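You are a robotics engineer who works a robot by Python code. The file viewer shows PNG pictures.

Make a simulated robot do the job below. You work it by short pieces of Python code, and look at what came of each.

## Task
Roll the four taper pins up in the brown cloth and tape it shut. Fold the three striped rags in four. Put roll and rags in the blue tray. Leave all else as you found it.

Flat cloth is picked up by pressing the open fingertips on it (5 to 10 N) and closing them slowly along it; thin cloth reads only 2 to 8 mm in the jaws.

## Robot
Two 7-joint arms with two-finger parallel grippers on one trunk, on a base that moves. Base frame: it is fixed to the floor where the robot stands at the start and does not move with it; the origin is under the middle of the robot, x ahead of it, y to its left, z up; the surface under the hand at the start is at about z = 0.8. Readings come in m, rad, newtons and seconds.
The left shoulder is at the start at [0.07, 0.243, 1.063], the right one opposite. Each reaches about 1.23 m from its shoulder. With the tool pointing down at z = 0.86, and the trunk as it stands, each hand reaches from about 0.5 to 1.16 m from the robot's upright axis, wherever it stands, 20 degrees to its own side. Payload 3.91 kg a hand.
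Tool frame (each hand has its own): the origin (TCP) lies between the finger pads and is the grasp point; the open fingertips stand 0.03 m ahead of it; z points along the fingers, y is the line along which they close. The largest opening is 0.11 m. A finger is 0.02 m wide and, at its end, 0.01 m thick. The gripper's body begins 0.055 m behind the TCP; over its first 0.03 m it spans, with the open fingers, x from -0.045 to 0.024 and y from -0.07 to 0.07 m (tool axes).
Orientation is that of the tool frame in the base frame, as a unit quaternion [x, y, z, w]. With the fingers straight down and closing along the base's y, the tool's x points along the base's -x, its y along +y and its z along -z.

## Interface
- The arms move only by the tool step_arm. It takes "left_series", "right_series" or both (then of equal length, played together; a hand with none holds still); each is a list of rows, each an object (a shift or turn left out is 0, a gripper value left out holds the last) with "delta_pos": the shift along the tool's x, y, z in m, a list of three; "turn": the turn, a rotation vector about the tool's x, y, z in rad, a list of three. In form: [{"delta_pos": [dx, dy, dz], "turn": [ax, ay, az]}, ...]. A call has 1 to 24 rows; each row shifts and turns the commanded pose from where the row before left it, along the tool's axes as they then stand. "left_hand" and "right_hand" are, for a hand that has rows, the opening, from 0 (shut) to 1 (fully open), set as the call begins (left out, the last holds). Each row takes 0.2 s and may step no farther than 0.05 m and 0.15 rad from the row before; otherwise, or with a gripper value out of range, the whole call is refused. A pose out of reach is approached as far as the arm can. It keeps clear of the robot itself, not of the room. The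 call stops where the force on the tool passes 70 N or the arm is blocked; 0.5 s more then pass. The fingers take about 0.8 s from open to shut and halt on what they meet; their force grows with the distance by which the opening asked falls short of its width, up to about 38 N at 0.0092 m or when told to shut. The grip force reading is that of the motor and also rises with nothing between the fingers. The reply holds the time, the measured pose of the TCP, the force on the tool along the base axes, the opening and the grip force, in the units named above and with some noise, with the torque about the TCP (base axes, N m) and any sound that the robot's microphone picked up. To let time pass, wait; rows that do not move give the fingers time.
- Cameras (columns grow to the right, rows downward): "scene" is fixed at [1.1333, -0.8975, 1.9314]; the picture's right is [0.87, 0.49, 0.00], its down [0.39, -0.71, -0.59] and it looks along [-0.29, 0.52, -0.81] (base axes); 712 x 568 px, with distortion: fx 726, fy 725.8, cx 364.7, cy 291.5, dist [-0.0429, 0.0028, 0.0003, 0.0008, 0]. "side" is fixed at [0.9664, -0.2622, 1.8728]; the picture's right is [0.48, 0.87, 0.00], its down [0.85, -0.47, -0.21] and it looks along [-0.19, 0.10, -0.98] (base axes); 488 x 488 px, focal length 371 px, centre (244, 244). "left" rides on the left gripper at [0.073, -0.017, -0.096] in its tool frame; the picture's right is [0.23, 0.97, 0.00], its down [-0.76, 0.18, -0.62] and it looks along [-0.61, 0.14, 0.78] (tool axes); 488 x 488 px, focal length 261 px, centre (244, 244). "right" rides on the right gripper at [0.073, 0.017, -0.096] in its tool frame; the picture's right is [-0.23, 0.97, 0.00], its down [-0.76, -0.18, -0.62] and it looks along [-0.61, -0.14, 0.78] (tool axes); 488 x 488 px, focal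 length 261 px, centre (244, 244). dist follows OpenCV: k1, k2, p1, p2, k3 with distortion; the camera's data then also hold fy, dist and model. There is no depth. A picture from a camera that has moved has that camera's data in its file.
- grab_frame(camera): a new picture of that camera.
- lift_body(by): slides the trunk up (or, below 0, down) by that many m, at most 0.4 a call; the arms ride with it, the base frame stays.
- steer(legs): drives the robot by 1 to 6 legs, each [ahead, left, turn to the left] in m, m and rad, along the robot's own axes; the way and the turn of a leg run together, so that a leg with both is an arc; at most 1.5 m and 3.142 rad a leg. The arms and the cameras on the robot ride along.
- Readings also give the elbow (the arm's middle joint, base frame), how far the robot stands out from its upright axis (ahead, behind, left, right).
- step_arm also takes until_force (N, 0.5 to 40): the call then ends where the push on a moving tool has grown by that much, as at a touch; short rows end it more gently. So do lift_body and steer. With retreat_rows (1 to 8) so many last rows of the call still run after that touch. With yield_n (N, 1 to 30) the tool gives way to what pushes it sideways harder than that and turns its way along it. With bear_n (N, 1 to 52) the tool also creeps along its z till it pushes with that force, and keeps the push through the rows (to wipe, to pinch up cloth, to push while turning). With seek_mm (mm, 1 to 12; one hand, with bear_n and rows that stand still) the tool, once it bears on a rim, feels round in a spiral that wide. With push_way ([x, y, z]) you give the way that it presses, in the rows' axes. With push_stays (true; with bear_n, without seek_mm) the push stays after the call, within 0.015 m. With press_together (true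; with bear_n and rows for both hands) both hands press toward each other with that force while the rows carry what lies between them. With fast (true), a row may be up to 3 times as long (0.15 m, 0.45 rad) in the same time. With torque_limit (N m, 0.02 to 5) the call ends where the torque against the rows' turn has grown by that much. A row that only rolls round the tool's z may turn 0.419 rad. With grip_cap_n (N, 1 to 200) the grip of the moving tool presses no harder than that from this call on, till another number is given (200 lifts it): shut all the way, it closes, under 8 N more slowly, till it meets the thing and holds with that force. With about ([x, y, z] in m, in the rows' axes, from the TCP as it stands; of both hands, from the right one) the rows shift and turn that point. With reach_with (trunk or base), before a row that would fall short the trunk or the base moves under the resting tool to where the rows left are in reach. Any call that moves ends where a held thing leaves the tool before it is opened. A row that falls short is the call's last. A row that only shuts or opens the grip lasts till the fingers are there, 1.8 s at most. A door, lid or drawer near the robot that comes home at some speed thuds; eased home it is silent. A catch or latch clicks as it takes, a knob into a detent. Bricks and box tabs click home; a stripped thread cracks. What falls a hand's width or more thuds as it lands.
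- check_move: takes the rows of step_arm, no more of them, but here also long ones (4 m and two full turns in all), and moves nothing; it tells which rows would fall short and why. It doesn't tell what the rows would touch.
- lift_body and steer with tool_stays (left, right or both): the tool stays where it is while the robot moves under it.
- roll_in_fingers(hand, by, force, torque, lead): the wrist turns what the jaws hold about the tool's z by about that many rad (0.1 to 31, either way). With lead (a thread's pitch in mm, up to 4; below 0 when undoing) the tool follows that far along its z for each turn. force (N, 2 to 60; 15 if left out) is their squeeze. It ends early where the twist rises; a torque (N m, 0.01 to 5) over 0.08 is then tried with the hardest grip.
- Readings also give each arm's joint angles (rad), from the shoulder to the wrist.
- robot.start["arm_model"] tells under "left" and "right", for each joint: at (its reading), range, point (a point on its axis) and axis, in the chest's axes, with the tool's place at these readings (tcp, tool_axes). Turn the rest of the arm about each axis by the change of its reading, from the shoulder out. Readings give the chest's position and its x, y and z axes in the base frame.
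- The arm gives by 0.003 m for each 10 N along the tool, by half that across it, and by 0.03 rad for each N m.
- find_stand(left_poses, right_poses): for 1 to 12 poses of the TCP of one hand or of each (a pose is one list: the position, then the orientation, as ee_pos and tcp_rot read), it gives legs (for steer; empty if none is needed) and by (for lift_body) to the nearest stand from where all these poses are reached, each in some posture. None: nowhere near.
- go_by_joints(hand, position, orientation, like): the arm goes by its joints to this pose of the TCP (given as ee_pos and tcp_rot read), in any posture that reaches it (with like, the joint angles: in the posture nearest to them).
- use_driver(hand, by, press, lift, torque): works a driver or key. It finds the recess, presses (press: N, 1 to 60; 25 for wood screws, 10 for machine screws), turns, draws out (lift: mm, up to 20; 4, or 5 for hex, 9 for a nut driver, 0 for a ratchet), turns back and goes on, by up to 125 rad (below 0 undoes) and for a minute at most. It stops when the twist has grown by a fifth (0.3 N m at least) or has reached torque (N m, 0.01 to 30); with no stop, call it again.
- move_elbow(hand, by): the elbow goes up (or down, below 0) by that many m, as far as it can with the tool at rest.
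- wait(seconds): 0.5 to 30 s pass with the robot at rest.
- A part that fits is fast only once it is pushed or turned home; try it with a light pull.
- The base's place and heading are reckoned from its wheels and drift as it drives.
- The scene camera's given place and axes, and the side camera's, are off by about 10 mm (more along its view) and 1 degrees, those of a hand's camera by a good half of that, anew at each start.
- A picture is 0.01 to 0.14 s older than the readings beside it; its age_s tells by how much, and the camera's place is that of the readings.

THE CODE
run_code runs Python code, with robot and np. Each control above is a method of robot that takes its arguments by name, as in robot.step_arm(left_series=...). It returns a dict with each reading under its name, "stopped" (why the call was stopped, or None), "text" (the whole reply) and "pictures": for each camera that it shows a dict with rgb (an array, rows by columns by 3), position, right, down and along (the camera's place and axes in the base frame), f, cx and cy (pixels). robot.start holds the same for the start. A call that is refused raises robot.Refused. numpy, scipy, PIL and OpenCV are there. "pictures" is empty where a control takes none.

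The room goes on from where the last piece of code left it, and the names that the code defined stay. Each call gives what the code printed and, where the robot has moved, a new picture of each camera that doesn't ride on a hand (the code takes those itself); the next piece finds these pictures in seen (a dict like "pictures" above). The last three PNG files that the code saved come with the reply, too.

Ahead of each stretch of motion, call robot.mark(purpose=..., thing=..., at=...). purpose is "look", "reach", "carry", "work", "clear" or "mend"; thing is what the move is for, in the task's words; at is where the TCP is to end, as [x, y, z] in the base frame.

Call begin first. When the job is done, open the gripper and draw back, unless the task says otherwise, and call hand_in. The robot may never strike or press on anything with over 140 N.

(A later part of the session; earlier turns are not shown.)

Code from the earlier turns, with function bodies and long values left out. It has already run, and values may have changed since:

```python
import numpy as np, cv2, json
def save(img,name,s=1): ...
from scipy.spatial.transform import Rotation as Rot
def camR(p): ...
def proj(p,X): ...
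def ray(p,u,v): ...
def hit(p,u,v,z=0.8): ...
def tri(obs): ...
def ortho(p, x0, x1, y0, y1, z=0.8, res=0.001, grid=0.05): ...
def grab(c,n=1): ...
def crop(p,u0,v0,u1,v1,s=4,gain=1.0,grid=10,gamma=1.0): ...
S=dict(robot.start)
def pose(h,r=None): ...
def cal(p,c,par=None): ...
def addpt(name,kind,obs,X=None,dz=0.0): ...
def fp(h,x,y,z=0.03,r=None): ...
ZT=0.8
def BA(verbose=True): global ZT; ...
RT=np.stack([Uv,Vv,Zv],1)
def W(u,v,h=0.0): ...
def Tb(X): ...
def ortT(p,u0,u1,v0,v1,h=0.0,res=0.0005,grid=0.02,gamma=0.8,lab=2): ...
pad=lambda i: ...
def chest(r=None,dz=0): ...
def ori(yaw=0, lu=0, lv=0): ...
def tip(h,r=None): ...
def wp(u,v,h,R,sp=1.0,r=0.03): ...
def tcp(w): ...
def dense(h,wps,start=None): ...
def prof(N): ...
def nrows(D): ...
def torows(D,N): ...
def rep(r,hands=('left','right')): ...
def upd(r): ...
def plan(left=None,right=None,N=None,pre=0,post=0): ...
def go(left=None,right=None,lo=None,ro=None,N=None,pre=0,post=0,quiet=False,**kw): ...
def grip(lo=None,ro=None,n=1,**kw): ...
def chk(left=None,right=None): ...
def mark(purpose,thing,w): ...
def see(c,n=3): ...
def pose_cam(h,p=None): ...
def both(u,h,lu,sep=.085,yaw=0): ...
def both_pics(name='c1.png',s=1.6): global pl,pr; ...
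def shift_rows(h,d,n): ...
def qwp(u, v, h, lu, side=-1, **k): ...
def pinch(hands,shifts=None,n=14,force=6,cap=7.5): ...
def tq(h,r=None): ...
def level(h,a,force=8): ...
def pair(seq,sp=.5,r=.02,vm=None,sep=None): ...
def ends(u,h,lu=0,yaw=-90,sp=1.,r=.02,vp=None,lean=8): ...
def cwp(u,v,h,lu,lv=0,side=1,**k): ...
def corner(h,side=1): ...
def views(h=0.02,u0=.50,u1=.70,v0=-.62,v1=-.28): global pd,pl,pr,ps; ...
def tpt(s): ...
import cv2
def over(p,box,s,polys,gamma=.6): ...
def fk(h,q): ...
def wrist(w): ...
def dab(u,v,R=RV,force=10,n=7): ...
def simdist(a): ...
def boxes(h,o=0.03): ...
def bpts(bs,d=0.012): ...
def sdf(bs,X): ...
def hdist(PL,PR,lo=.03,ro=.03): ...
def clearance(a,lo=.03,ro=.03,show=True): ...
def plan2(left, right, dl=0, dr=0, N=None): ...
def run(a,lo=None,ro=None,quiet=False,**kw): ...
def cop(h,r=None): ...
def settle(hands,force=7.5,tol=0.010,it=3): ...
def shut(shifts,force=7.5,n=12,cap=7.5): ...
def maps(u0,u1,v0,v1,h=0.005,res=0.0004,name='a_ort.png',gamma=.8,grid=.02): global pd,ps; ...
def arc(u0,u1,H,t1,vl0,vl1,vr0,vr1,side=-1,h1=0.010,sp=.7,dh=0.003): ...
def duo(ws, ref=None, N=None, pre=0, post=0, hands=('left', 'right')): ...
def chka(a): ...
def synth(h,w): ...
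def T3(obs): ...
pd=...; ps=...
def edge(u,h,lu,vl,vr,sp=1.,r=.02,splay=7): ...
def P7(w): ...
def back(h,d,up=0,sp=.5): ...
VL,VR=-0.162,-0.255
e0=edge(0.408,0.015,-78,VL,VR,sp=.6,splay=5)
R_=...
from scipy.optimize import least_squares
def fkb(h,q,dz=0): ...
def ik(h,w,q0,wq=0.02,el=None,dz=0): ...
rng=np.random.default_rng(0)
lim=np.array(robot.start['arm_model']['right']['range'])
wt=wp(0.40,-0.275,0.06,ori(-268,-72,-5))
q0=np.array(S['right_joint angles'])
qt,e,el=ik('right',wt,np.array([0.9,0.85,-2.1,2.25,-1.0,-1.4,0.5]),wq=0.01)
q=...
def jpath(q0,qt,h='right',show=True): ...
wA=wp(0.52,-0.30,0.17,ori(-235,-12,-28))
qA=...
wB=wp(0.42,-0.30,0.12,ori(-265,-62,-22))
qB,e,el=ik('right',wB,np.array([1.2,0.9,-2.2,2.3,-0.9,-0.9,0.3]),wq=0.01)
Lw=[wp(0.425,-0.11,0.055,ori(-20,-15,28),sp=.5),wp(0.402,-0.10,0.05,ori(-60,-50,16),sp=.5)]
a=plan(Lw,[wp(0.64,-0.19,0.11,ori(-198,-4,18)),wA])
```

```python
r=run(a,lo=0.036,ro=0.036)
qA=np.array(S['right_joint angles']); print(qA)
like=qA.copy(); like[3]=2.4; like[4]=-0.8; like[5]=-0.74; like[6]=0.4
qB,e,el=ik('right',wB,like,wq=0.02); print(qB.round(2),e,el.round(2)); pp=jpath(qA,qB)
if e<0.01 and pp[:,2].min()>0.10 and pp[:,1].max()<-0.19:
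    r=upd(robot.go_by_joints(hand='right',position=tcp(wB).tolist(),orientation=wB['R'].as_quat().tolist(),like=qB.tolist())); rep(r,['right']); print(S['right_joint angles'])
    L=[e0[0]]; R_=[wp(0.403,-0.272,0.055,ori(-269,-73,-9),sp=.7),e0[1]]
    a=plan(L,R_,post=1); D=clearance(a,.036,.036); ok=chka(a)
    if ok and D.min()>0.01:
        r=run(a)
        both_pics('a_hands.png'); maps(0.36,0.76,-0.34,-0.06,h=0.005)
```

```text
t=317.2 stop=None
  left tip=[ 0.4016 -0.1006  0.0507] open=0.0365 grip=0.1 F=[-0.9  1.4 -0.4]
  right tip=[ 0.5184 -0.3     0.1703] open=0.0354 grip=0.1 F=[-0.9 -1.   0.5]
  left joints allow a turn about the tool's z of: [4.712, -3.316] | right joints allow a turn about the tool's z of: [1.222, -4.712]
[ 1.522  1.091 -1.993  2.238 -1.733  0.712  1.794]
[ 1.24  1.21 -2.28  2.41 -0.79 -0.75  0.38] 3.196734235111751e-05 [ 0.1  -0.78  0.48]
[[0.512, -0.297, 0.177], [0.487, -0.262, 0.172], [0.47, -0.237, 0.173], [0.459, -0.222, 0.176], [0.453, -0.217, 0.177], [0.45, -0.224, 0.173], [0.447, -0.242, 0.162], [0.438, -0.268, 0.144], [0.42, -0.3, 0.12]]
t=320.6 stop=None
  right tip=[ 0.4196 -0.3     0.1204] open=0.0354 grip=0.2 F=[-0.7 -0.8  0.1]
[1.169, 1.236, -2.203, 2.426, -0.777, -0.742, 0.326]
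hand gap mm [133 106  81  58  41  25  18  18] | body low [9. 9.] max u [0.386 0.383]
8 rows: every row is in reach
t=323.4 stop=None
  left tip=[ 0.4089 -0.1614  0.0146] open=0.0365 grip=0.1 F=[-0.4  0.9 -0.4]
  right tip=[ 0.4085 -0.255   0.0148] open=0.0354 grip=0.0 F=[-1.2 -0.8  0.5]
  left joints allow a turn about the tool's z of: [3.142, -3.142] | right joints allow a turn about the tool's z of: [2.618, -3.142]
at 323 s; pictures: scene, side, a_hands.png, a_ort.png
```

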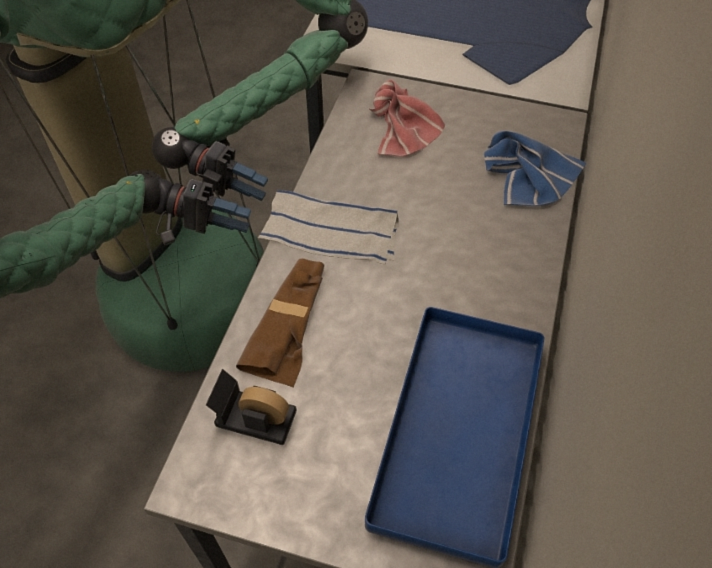

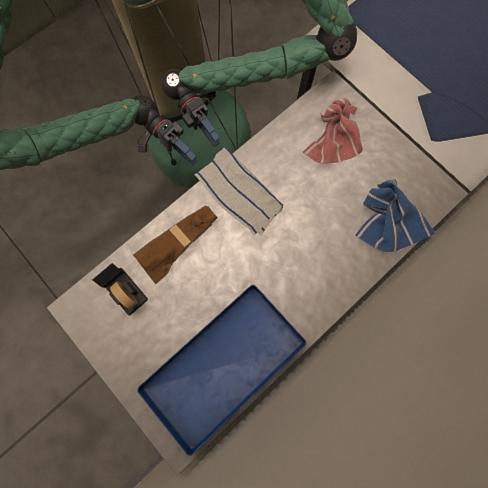

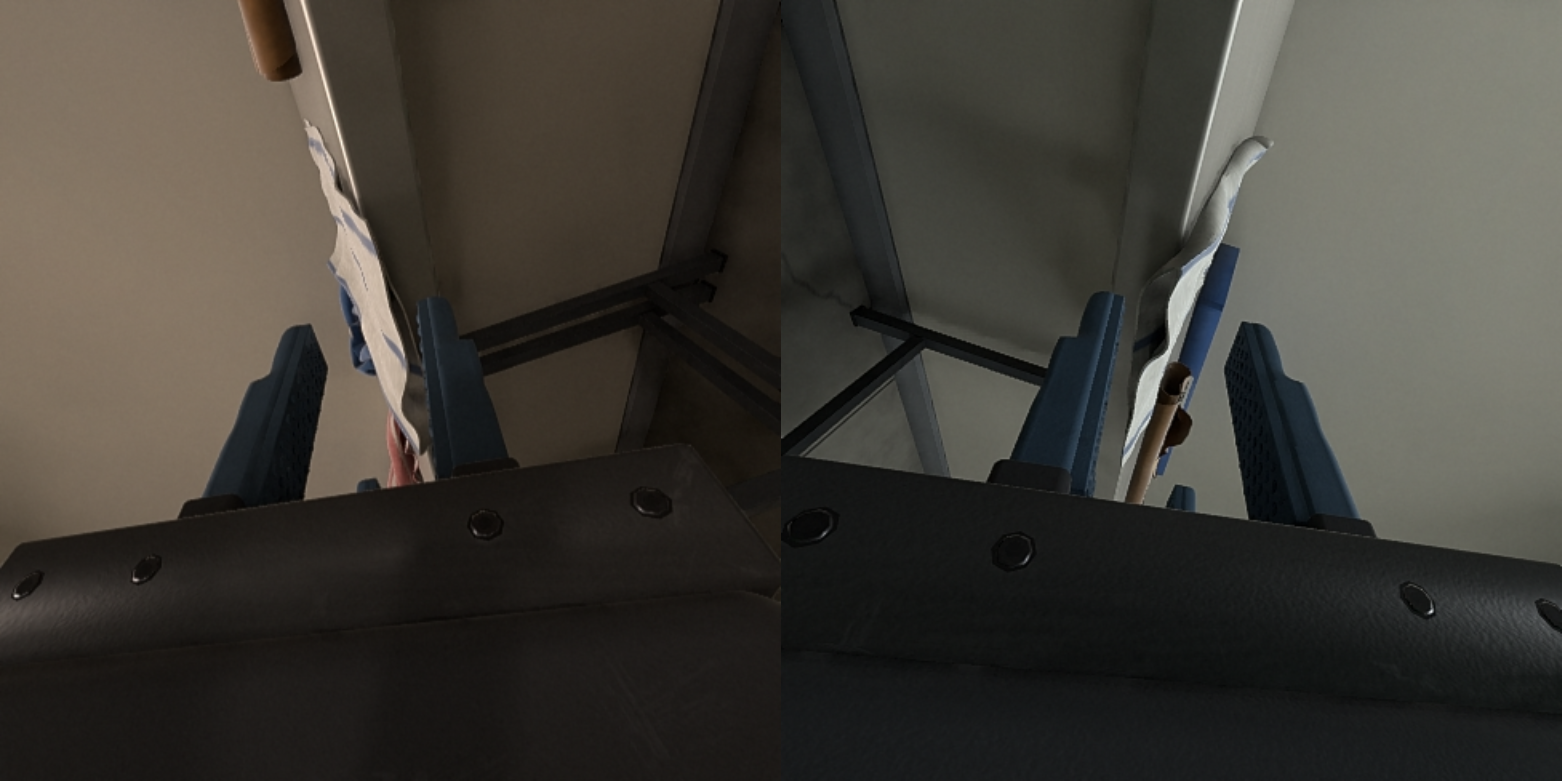

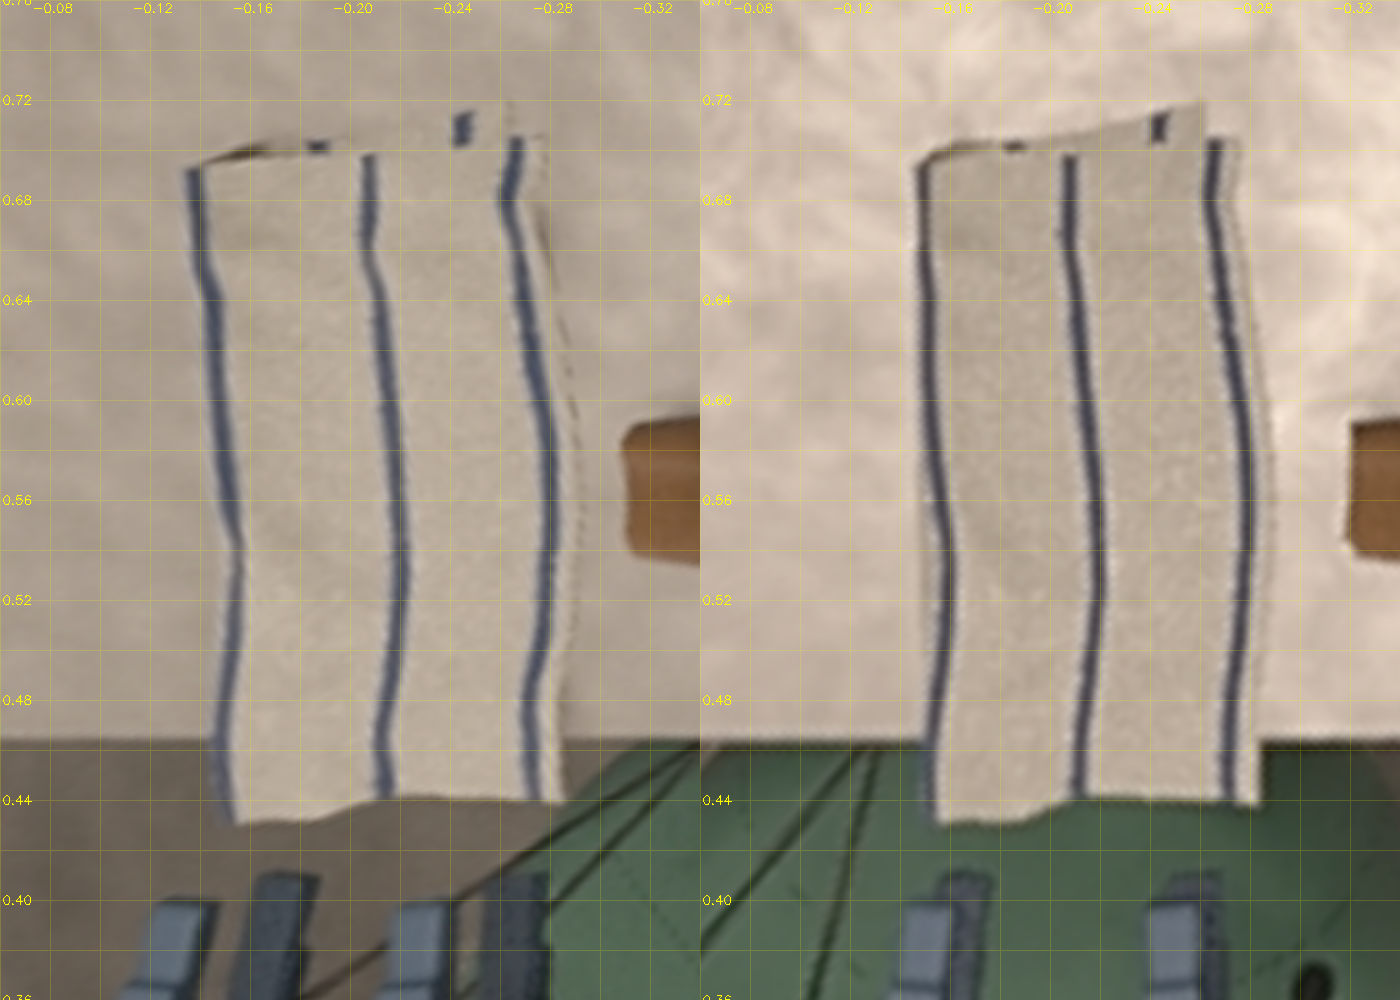

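```python
pr=see('right',5);pl=see('left',5)
def rot90crop(p,box,s,k,gamma=.5,polys=()):
    return np.rot90(over(p,box,s,polys,gamma),k)
guide=[([W(0.44,v,hh) for v in(-0.29,-0.14)],(255,0,0)) for hh in(0.005,-0.005)]+[([W(0.464,v,0.003) for v in(-0.32,-0.10)],(0,255,0))]
A=rot90crop(pr,(180,60,290,310),6,-1,polys=guide); B=rot90crop(pl,(200,70,320,320),6,1,polys=guide)
save(np.vstack([A,B]),'a_hands.png',1)
```

```text
at 323 s; pictures: a_hands.png
```

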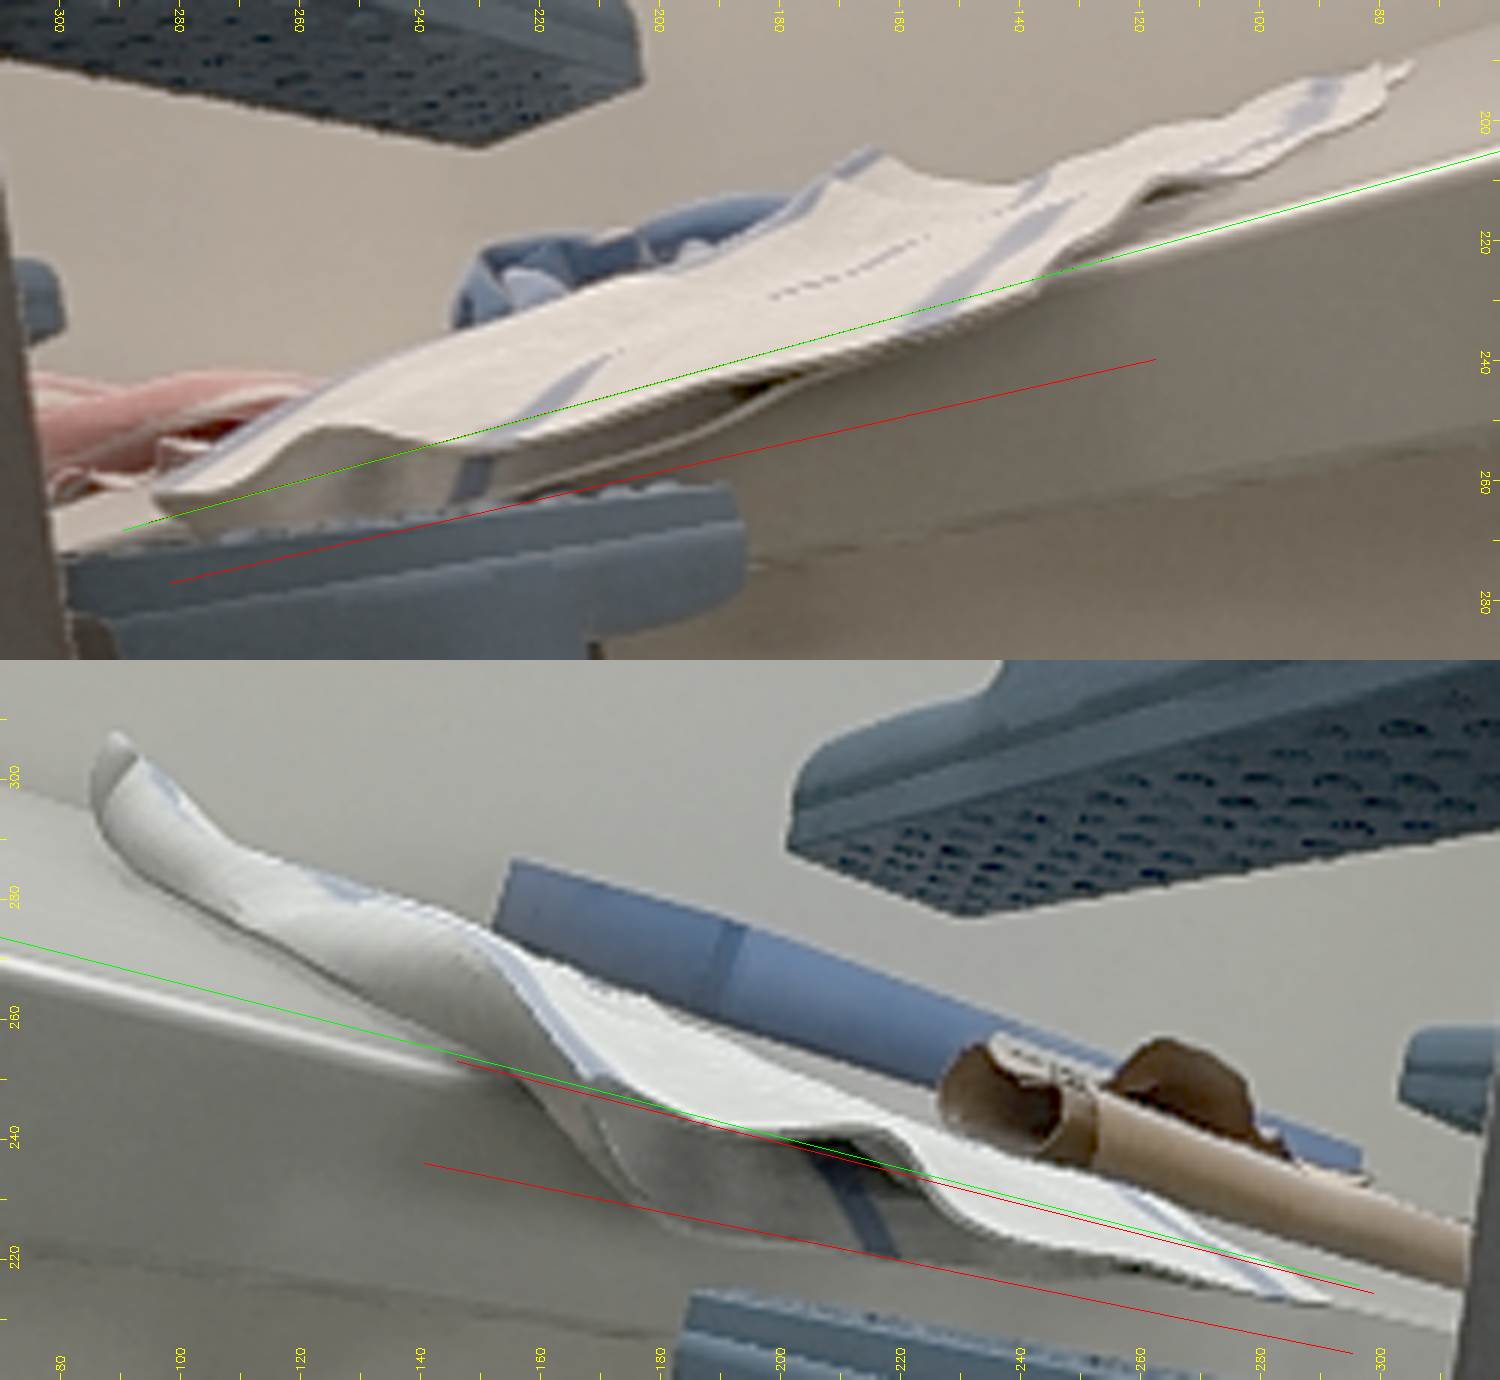

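```python
seq=[edge(0.422,0.003,-78,VL,VR,sp=.3,r=.006,splay=5),edge(0.4595,0.002,-78,VL,VR,sp=.35,splay=5)]
r=go(left=[s[0] for s in seq],right=[s[1] for s in seq])
r=grip(lo=0,ro=0,n=4,grip_cap_n=25)
pr=see('right',3);pl=see('left',3)
A=rot90crop(pr,(170,60,290,310),5,-1); B=rot90crop(pl,(200,70,320,320),5,1)
save(np.vstack([A,B]),'a_hands.png',1)
```

```text
t=324.9 stop=None
  left tip=[ 0.4597 -0.1621  0.002 ] open=0.0365 grip=0.0 F=[-0.6  0.6 -0.3]
  right tip=[ 0.459  -0.2548  0.0017] open=0.0354 grip=0.0 F=[-1.2 -0.7  0.3]
  left joints allow a turn about the tool's z of: [3.142, -2.618] | right joints allow a turn about the tool's z of: [2.618, -3.142]
t=327.2 stop=None
  left tip=[ 0.4598 -0.1624  0.0035] open=0.0027 grip=23.2 F=[-1.   0.2  4.1]
  right tip=[ 0.4594 -0.255   0.0044] open=0.0030 grip=23.2 F=[-0.8 -1.4  6.7]
  left joints allow a turn about the tool's z of: [3.142, -2.618] | right joints allow a turn about the tool's z of: [2.618, -3.142]
at 327 s; pictures: scene, side, a_hands.png
```

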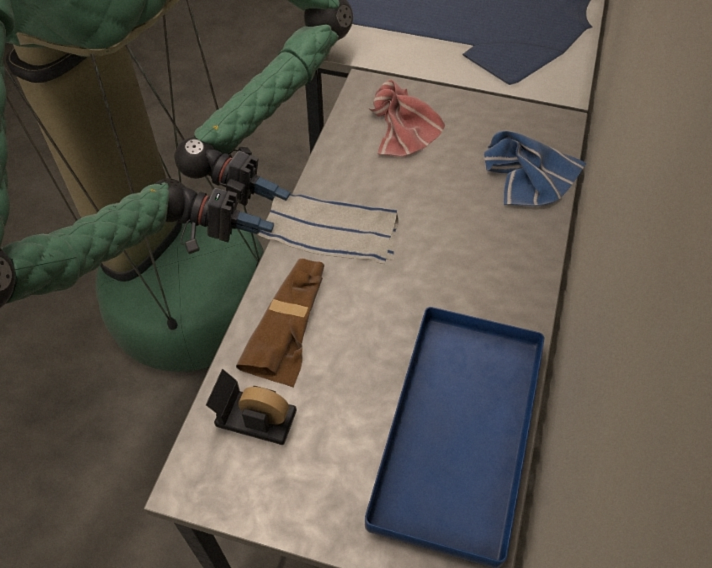

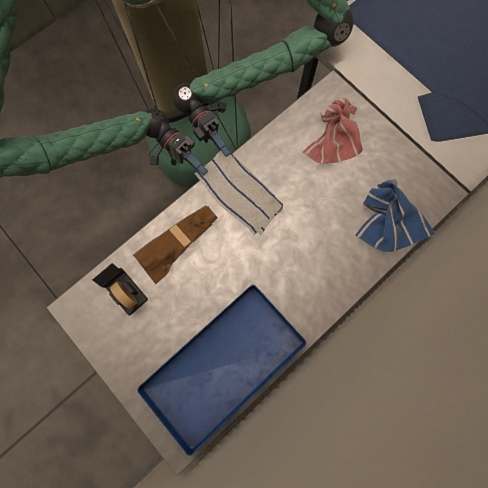

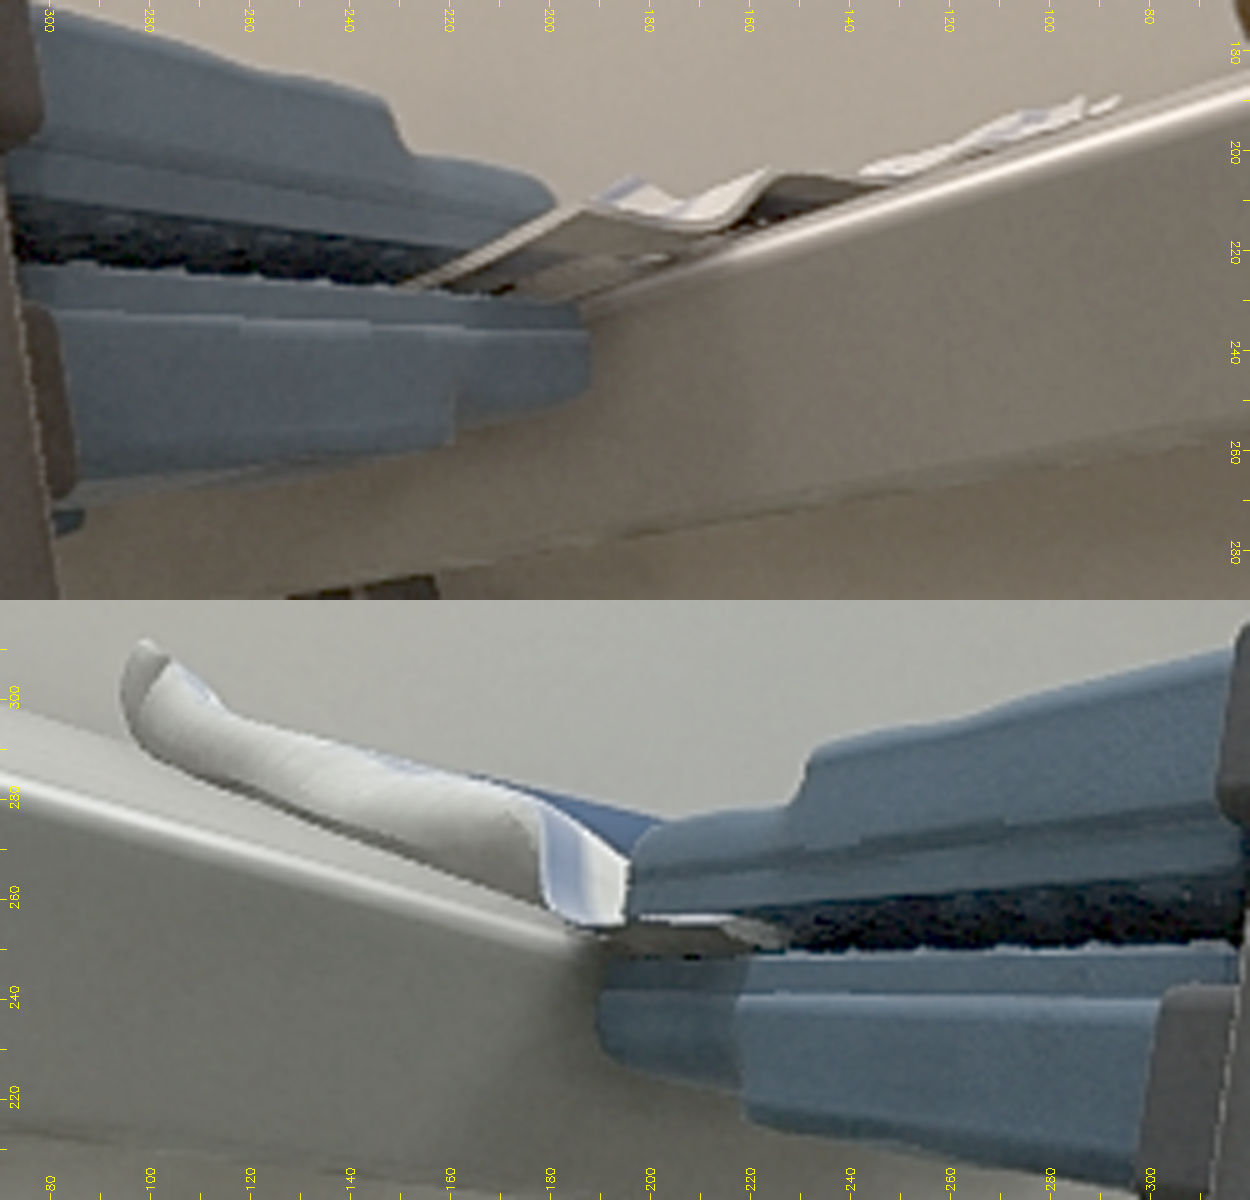

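```python
ws=[dict(u=0.445,h=0.085,lu=28,sp=.6),dict(u=0.445,h=0.165,lu=66,sp=.6)]
a=duo(ws,post=1); clearance(a,.003,.003); ok=chka(a)
if ok:
    mark('work','white striped rag: second fold',wp(0.549,-0.21,0.013,ori(0)))
    r=run(a)
    maps(0.36,0.76,-0.34,-0.06,h=0.005)
    save(crop(ps,220,120,400,290,s=5,gamma=.7),'a_scene.png',1)
```

```text
hand gap mm [17 17 17 17 17 17 17 17 17 17 17] | body low [0.233 0.234] max u [0.495 0.495]
11 rows: every row is in reach
t=330.3 stop=None
  left tip=[ 0.4462 -0.1629  0.1638] open=0.0027 grip=23.1 F=[-0.5  1.1 -0.9]
  right tip=[ 0.4473 -0.2552  0.1635] open=0.0027 grip=23.0 F=[-1.  -0.4  0.2]
  left joints allow a turn about the tool's z of: [2.967, -2.618] | right joints allow a turn about the tool's z of: [2.618, -3.142]
at 330 s; pictures: scene, side, a_ort.png, a_scene.png
```

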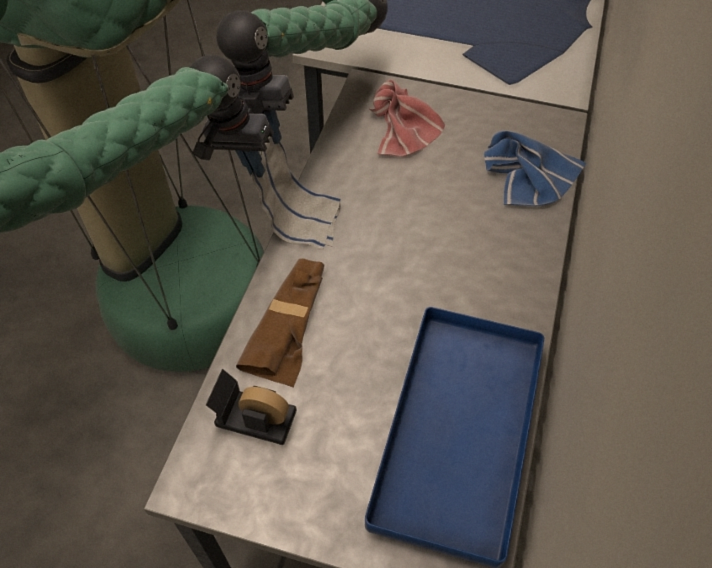

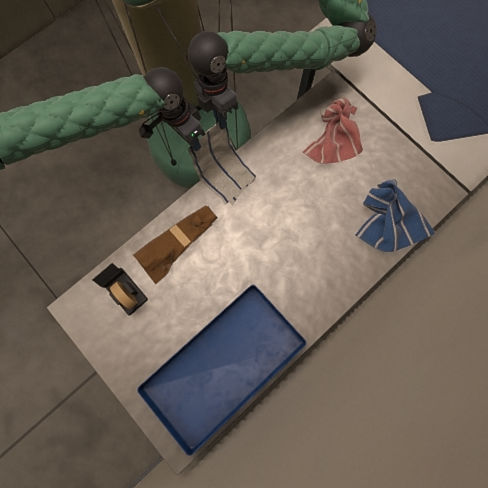

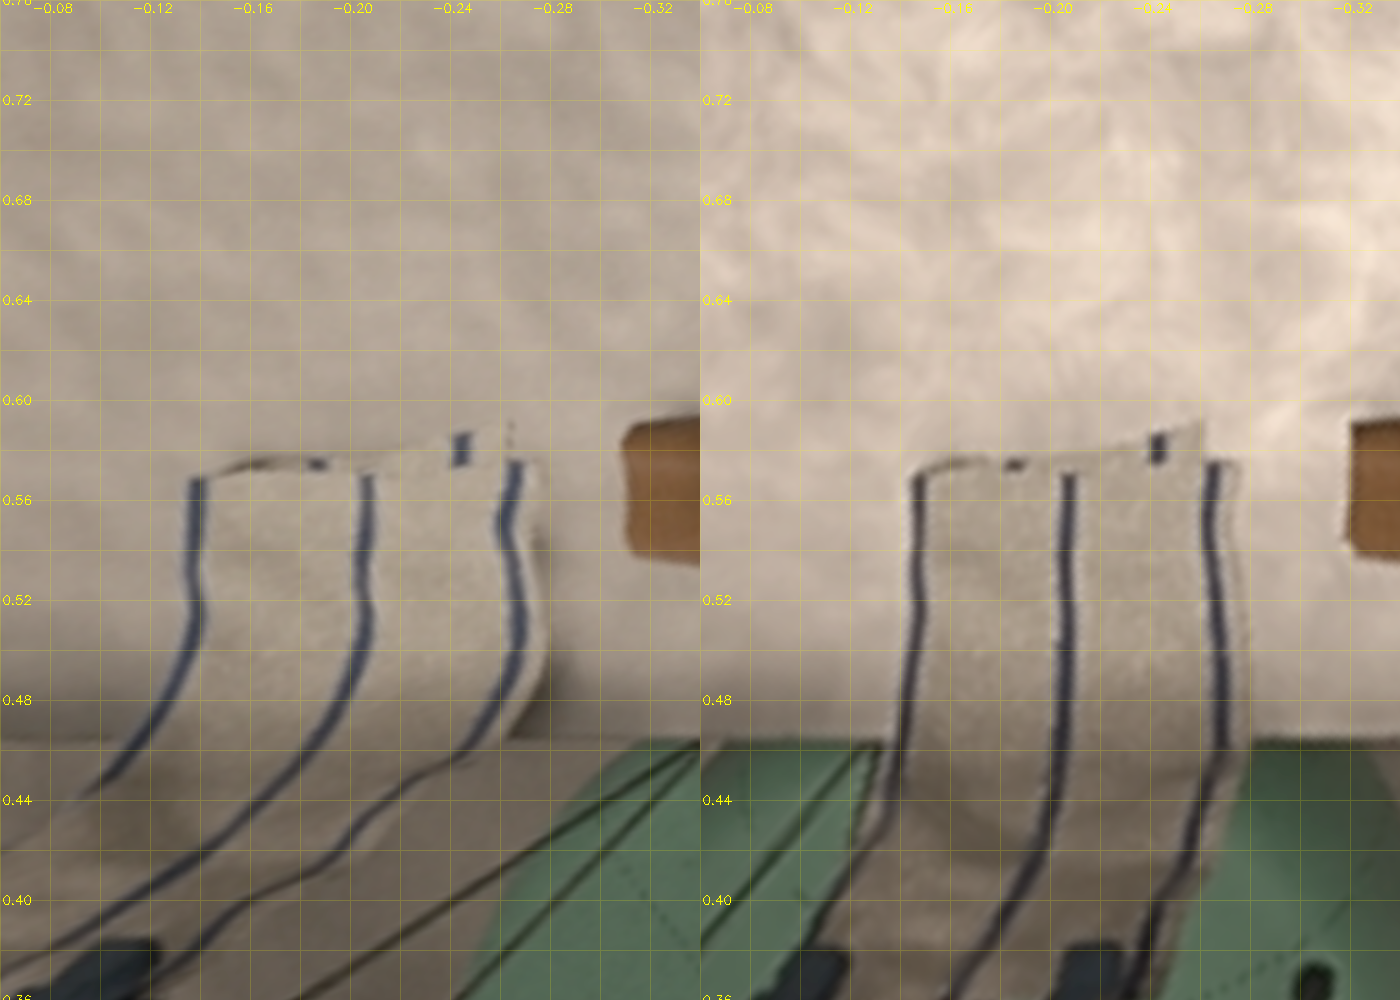

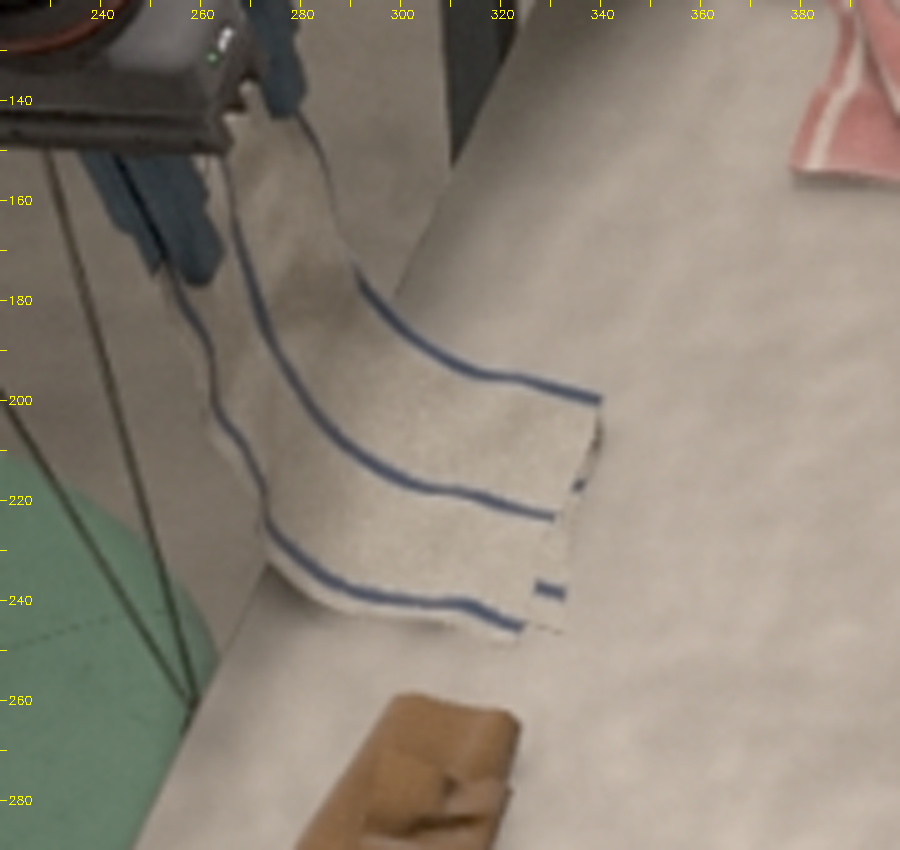

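```python
import inspect, time
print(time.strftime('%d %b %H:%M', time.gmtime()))
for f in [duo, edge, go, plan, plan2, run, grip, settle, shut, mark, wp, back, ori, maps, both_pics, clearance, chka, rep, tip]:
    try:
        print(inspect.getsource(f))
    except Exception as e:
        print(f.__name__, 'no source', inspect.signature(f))
rep()
maps(0.40,1.08,-0.85,0.35)
```

```text
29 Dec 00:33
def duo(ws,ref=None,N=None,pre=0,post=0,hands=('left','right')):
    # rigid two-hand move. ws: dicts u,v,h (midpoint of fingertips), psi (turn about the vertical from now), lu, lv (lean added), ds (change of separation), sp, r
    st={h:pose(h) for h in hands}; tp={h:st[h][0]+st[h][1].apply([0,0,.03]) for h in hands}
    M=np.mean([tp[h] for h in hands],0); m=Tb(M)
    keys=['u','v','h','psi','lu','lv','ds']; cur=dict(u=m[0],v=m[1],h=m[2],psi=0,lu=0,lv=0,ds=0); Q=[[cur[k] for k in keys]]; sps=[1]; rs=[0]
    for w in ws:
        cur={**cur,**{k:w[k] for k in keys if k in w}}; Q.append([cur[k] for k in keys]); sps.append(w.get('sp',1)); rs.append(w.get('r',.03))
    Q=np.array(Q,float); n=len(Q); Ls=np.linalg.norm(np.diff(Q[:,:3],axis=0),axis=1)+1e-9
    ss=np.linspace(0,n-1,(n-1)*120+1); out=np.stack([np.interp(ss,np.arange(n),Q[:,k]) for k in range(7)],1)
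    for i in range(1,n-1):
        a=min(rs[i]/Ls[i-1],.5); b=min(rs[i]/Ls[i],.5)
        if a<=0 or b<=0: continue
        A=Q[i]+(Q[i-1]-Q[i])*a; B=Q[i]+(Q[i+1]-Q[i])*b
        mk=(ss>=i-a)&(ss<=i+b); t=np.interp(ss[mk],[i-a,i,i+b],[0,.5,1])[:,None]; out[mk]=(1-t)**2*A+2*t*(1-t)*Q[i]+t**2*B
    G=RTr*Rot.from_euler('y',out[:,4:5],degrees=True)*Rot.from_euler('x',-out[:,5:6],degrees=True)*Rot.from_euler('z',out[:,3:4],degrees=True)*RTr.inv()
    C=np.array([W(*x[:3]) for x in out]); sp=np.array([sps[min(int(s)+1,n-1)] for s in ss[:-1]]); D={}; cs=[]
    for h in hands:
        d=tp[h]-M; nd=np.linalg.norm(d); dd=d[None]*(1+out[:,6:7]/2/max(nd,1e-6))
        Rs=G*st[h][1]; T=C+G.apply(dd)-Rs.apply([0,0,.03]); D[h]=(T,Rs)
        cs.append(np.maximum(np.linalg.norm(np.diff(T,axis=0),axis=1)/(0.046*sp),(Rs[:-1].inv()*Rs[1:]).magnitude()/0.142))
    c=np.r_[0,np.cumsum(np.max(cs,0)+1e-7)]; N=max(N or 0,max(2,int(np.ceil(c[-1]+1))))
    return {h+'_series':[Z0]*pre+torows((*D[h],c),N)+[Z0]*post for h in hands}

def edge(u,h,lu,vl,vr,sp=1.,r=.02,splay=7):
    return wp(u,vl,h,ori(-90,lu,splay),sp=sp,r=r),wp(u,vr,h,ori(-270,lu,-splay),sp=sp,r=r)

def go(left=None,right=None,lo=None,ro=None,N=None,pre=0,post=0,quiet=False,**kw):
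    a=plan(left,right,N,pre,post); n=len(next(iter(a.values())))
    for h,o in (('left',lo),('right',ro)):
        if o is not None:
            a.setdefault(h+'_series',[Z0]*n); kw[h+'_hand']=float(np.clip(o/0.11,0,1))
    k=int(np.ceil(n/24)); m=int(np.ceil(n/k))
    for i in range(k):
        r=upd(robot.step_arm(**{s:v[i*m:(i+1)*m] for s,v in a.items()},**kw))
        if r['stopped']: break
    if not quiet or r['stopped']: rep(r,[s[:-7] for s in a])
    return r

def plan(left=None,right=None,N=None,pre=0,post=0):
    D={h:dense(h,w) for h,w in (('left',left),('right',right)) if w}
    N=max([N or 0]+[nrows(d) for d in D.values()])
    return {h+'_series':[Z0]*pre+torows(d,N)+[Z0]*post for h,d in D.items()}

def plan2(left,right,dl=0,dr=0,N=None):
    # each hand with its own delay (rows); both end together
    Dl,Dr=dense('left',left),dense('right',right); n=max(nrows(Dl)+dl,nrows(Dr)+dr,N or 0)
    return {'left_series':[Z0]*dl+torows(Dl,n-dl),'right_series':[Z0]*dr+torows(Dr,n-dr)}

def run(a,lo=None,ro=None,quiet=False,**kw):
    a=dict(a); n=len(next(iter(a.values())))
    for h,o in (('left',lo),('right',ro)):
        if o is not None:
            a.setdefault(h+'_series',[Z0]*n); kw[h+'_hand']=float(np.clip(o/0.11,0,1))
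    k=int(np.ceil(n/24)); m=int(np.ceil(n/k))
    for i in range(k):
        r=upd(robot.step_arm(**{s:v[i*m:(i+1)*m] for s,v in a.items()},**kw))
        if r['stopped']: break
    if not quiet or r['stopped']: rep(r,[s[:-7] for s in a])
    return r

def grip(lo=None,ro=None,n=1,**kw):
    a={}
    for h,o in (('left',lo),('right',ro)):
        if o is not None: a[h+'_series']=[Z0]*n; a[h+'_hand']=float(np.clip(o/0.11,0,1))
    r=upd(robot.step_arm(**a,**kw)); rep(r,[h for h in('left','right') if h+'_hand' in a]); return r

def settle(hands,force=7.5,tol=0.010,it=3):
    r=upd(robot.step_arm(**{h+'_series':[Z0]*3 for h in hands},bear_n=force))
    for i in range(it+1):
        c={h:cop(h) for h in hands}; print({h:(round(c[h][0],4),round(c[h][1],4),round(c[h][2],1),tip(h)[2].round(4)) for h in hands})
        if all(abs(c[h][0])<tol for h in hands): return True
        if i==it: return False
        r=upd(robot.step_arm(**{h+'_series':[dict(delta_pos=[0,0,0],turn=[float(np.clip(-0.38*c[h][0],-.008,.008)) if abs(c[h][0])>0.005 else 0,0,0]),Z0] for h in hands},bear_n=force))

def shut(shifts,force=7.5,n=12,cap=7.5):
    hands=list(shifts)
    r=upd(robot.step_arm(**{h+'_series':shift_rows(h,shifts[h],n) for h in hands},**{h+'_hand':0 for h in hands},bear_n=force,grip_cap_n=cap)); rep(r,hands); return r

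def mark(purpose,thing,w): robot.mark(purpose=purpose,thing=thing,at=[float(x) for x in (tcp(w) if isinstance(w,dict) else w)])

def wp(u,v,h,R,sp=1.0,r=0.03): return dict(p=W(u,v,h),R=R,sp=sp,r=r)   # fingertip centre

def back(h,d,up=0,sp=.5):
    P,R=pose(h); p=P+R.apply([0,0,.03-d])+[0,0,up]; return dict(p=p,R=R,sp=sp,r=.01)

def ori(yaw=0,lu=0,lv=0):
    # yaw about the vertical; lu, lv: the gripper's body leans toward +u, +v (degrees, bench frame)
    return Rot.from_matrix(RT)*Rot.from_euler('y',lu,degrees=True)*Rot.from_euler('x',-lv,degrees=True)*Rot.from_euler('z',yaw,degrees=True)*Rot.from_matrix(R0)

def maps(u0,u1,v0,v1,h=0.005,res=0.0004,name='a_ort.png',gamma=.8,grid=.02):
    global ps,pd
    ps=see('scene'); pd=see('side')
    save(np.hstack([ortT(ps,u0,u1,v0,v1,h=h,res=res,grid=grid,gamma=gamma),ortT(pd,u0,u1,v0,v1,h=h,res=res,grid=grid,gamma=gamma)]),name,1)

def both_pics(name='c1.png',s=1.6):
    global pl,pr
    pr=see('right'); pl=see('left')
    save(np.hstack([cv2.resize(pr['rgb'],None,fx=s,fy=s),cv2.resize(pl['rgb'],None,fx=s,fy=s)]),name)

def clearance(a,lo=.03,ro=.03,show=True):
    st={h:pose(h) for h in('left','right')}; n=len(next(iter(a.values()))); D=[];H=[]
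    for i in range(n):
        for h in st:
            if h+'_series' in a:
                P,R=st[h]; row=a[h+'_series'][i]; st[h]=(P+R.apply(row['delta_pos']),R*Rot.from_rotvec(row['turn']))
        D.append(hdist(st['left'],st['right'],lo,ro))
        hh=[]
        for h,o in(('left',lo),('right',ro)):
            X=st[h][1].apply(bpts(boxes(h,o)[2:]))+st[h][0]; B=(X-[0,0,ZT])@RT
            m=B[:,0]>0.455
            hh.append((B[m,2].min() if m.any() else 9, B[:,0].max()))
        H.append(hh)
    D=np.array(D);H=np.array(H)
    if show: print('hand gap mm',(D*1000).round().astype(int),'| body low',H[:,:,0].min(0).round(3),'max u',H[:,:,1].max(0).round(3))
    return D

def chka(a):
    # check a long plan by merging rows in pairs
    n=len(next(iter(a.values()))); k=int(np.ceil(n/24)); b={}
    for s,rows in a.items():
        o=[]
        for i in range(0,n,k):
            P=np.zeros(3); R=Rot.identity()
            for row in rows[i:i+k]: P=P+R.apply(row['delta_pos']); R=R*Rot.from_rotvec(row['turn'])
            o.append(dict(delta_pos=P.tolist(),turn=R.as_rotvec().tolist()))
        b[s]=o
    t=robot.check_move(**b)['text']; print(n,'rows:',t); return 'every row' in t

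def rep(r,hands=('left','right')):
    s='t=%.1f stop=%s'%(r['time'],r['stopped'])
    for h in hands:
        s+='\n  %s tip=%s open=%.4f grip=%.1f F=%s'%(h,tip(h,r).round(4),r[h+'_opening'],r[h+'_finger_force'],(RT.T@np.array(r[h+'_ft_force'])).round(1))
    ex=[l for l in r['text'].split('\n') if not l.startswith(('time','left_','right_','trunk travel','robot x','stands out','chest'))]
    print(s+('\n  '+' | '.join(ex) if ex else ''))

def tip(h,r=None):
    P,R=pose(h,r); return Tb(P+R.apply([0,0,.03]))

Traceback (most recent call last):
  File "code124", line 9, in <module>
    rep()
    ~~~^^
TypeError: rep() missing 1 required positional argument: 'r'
at 330 s; pictures: none, as the robot has not moved
```

```python
print(tip('left'),tip('right'))
maps(0.40,1.08,-0.85,0.35,res=0.001,grid=.05)
save(np.hstack([cv2.resize(ps['rgb'],None,fx=1.4,fy=1.4)[:680],cv2.resize(pd['rgb'],None,fx=1.4,fy=1.4)[:680]]),'b.png')
both_pics()
```

```text
[ 0.44616027 -0.16291734  0.16381075] [ 0.44733125 -0.25518355  0.16350768]
at 330 s; pictures: b.png, c1.png
```

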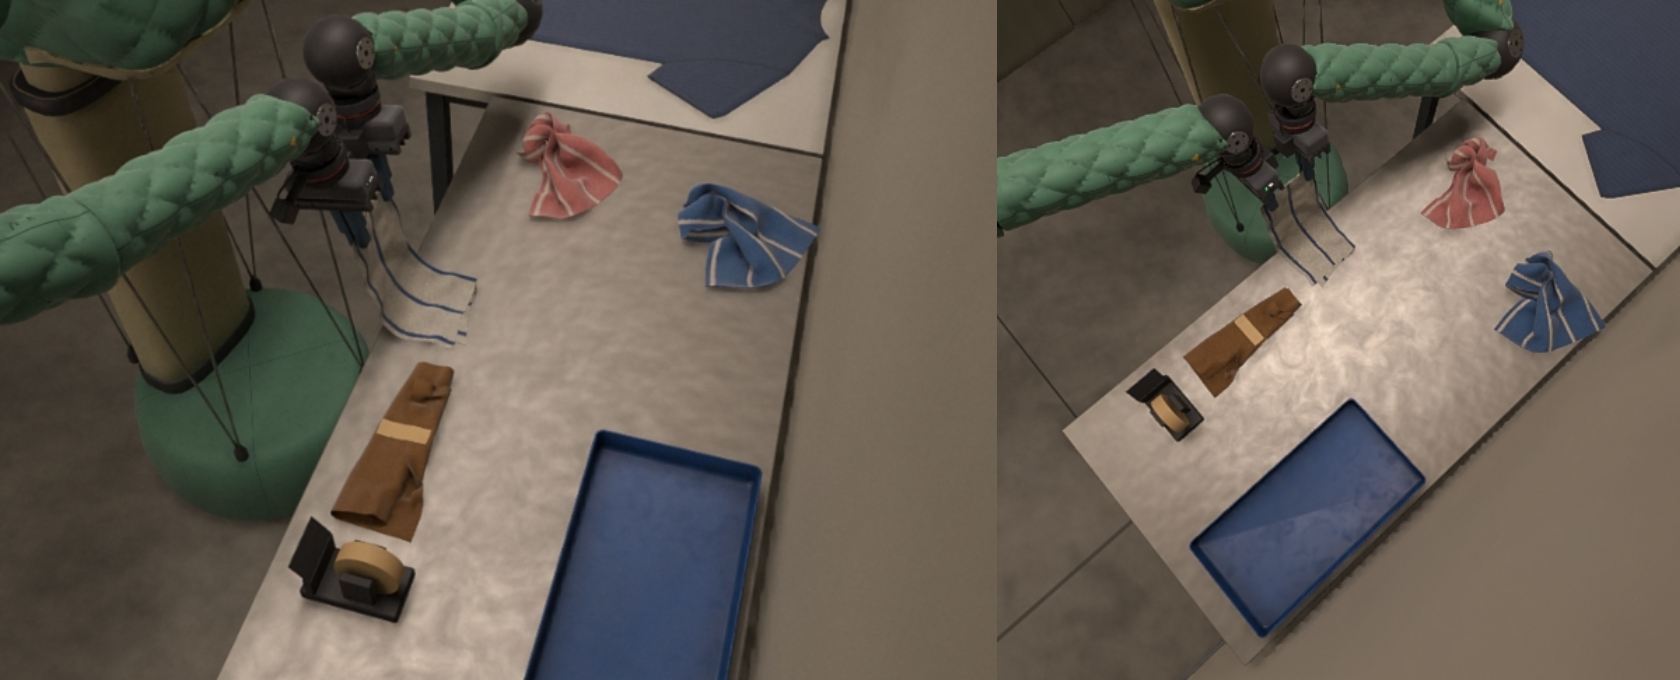

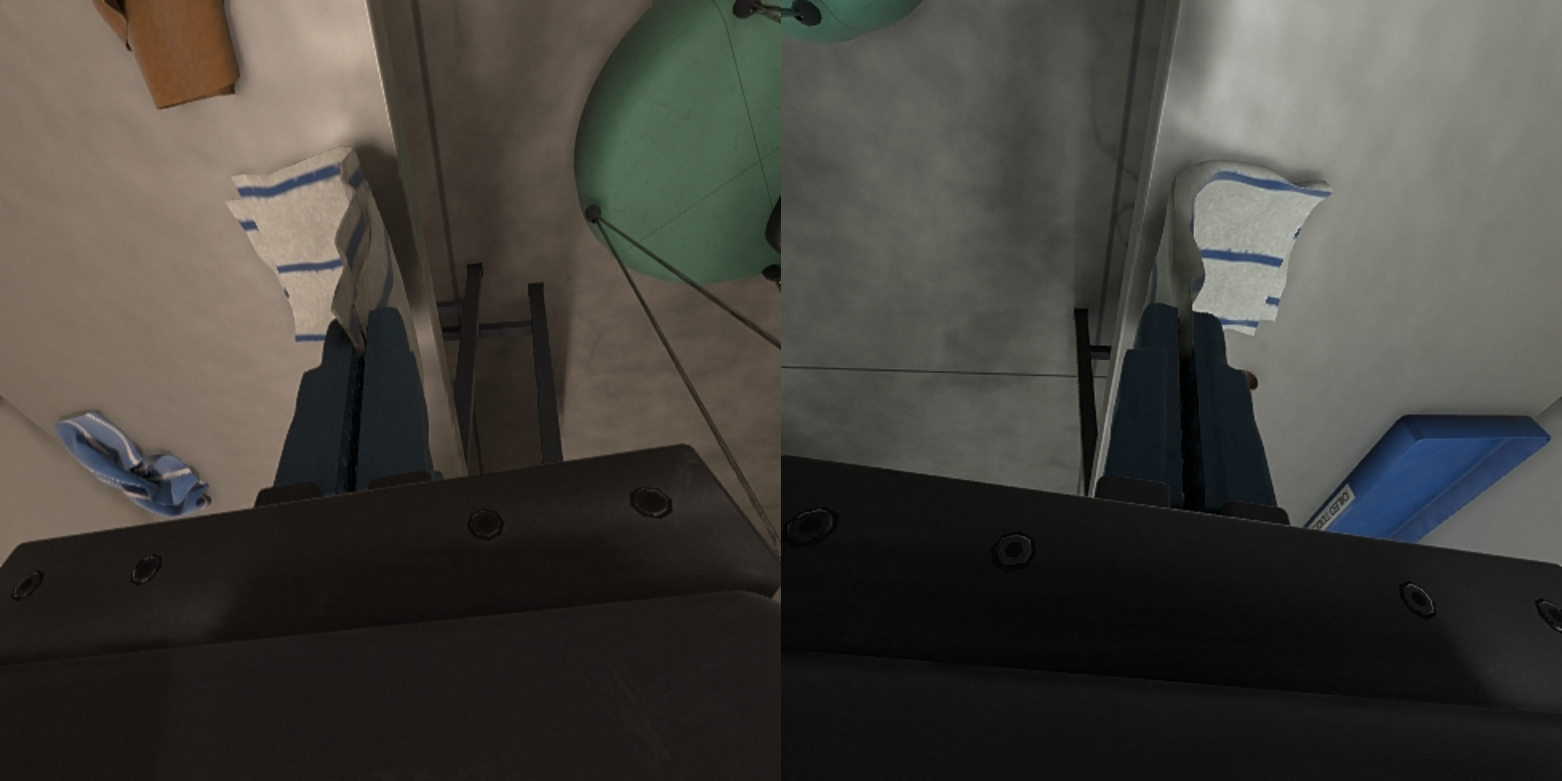

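```python
a=duo([dict(u=0.445,h=0.118,lu=17,sp=.6),dict(u=0.505,h=0.075,lu=45,sp=.6)],post=1)
clearance(a,.003,.003)
if chka(a):
    mark('work','white striped rag',W(0.565,-0.21,0.035))
    run(a)
    both_pics()
    maps(0.40,0.68,-0.36,-0.08,res=0.0004)
```

```text
hand gap mm [17 17 17 17 17 17 17 17] | body low [0.107 0.106] max u [0.692 0.693]
8 rows: every row is in reach
t=332.3 stop=None
  left tip=[ 0.5041 -0.1624  0.0752] open=0.0027 grip=22.4 F=[ 0.   0.2 -0.2]
  right tip=[ 0.5048 -0.2552  0.0746] open=0.0027 grip=23.1 F=[-1.2 -0.3  0.2]
  left joints allow a turn about the tool's z of: [2.793, -2.618] | right joints allow a turn about the tool's z of: [3.84, -2.269]
at 332 s; pictures: scene, side, c1.png, a_ort.png
```

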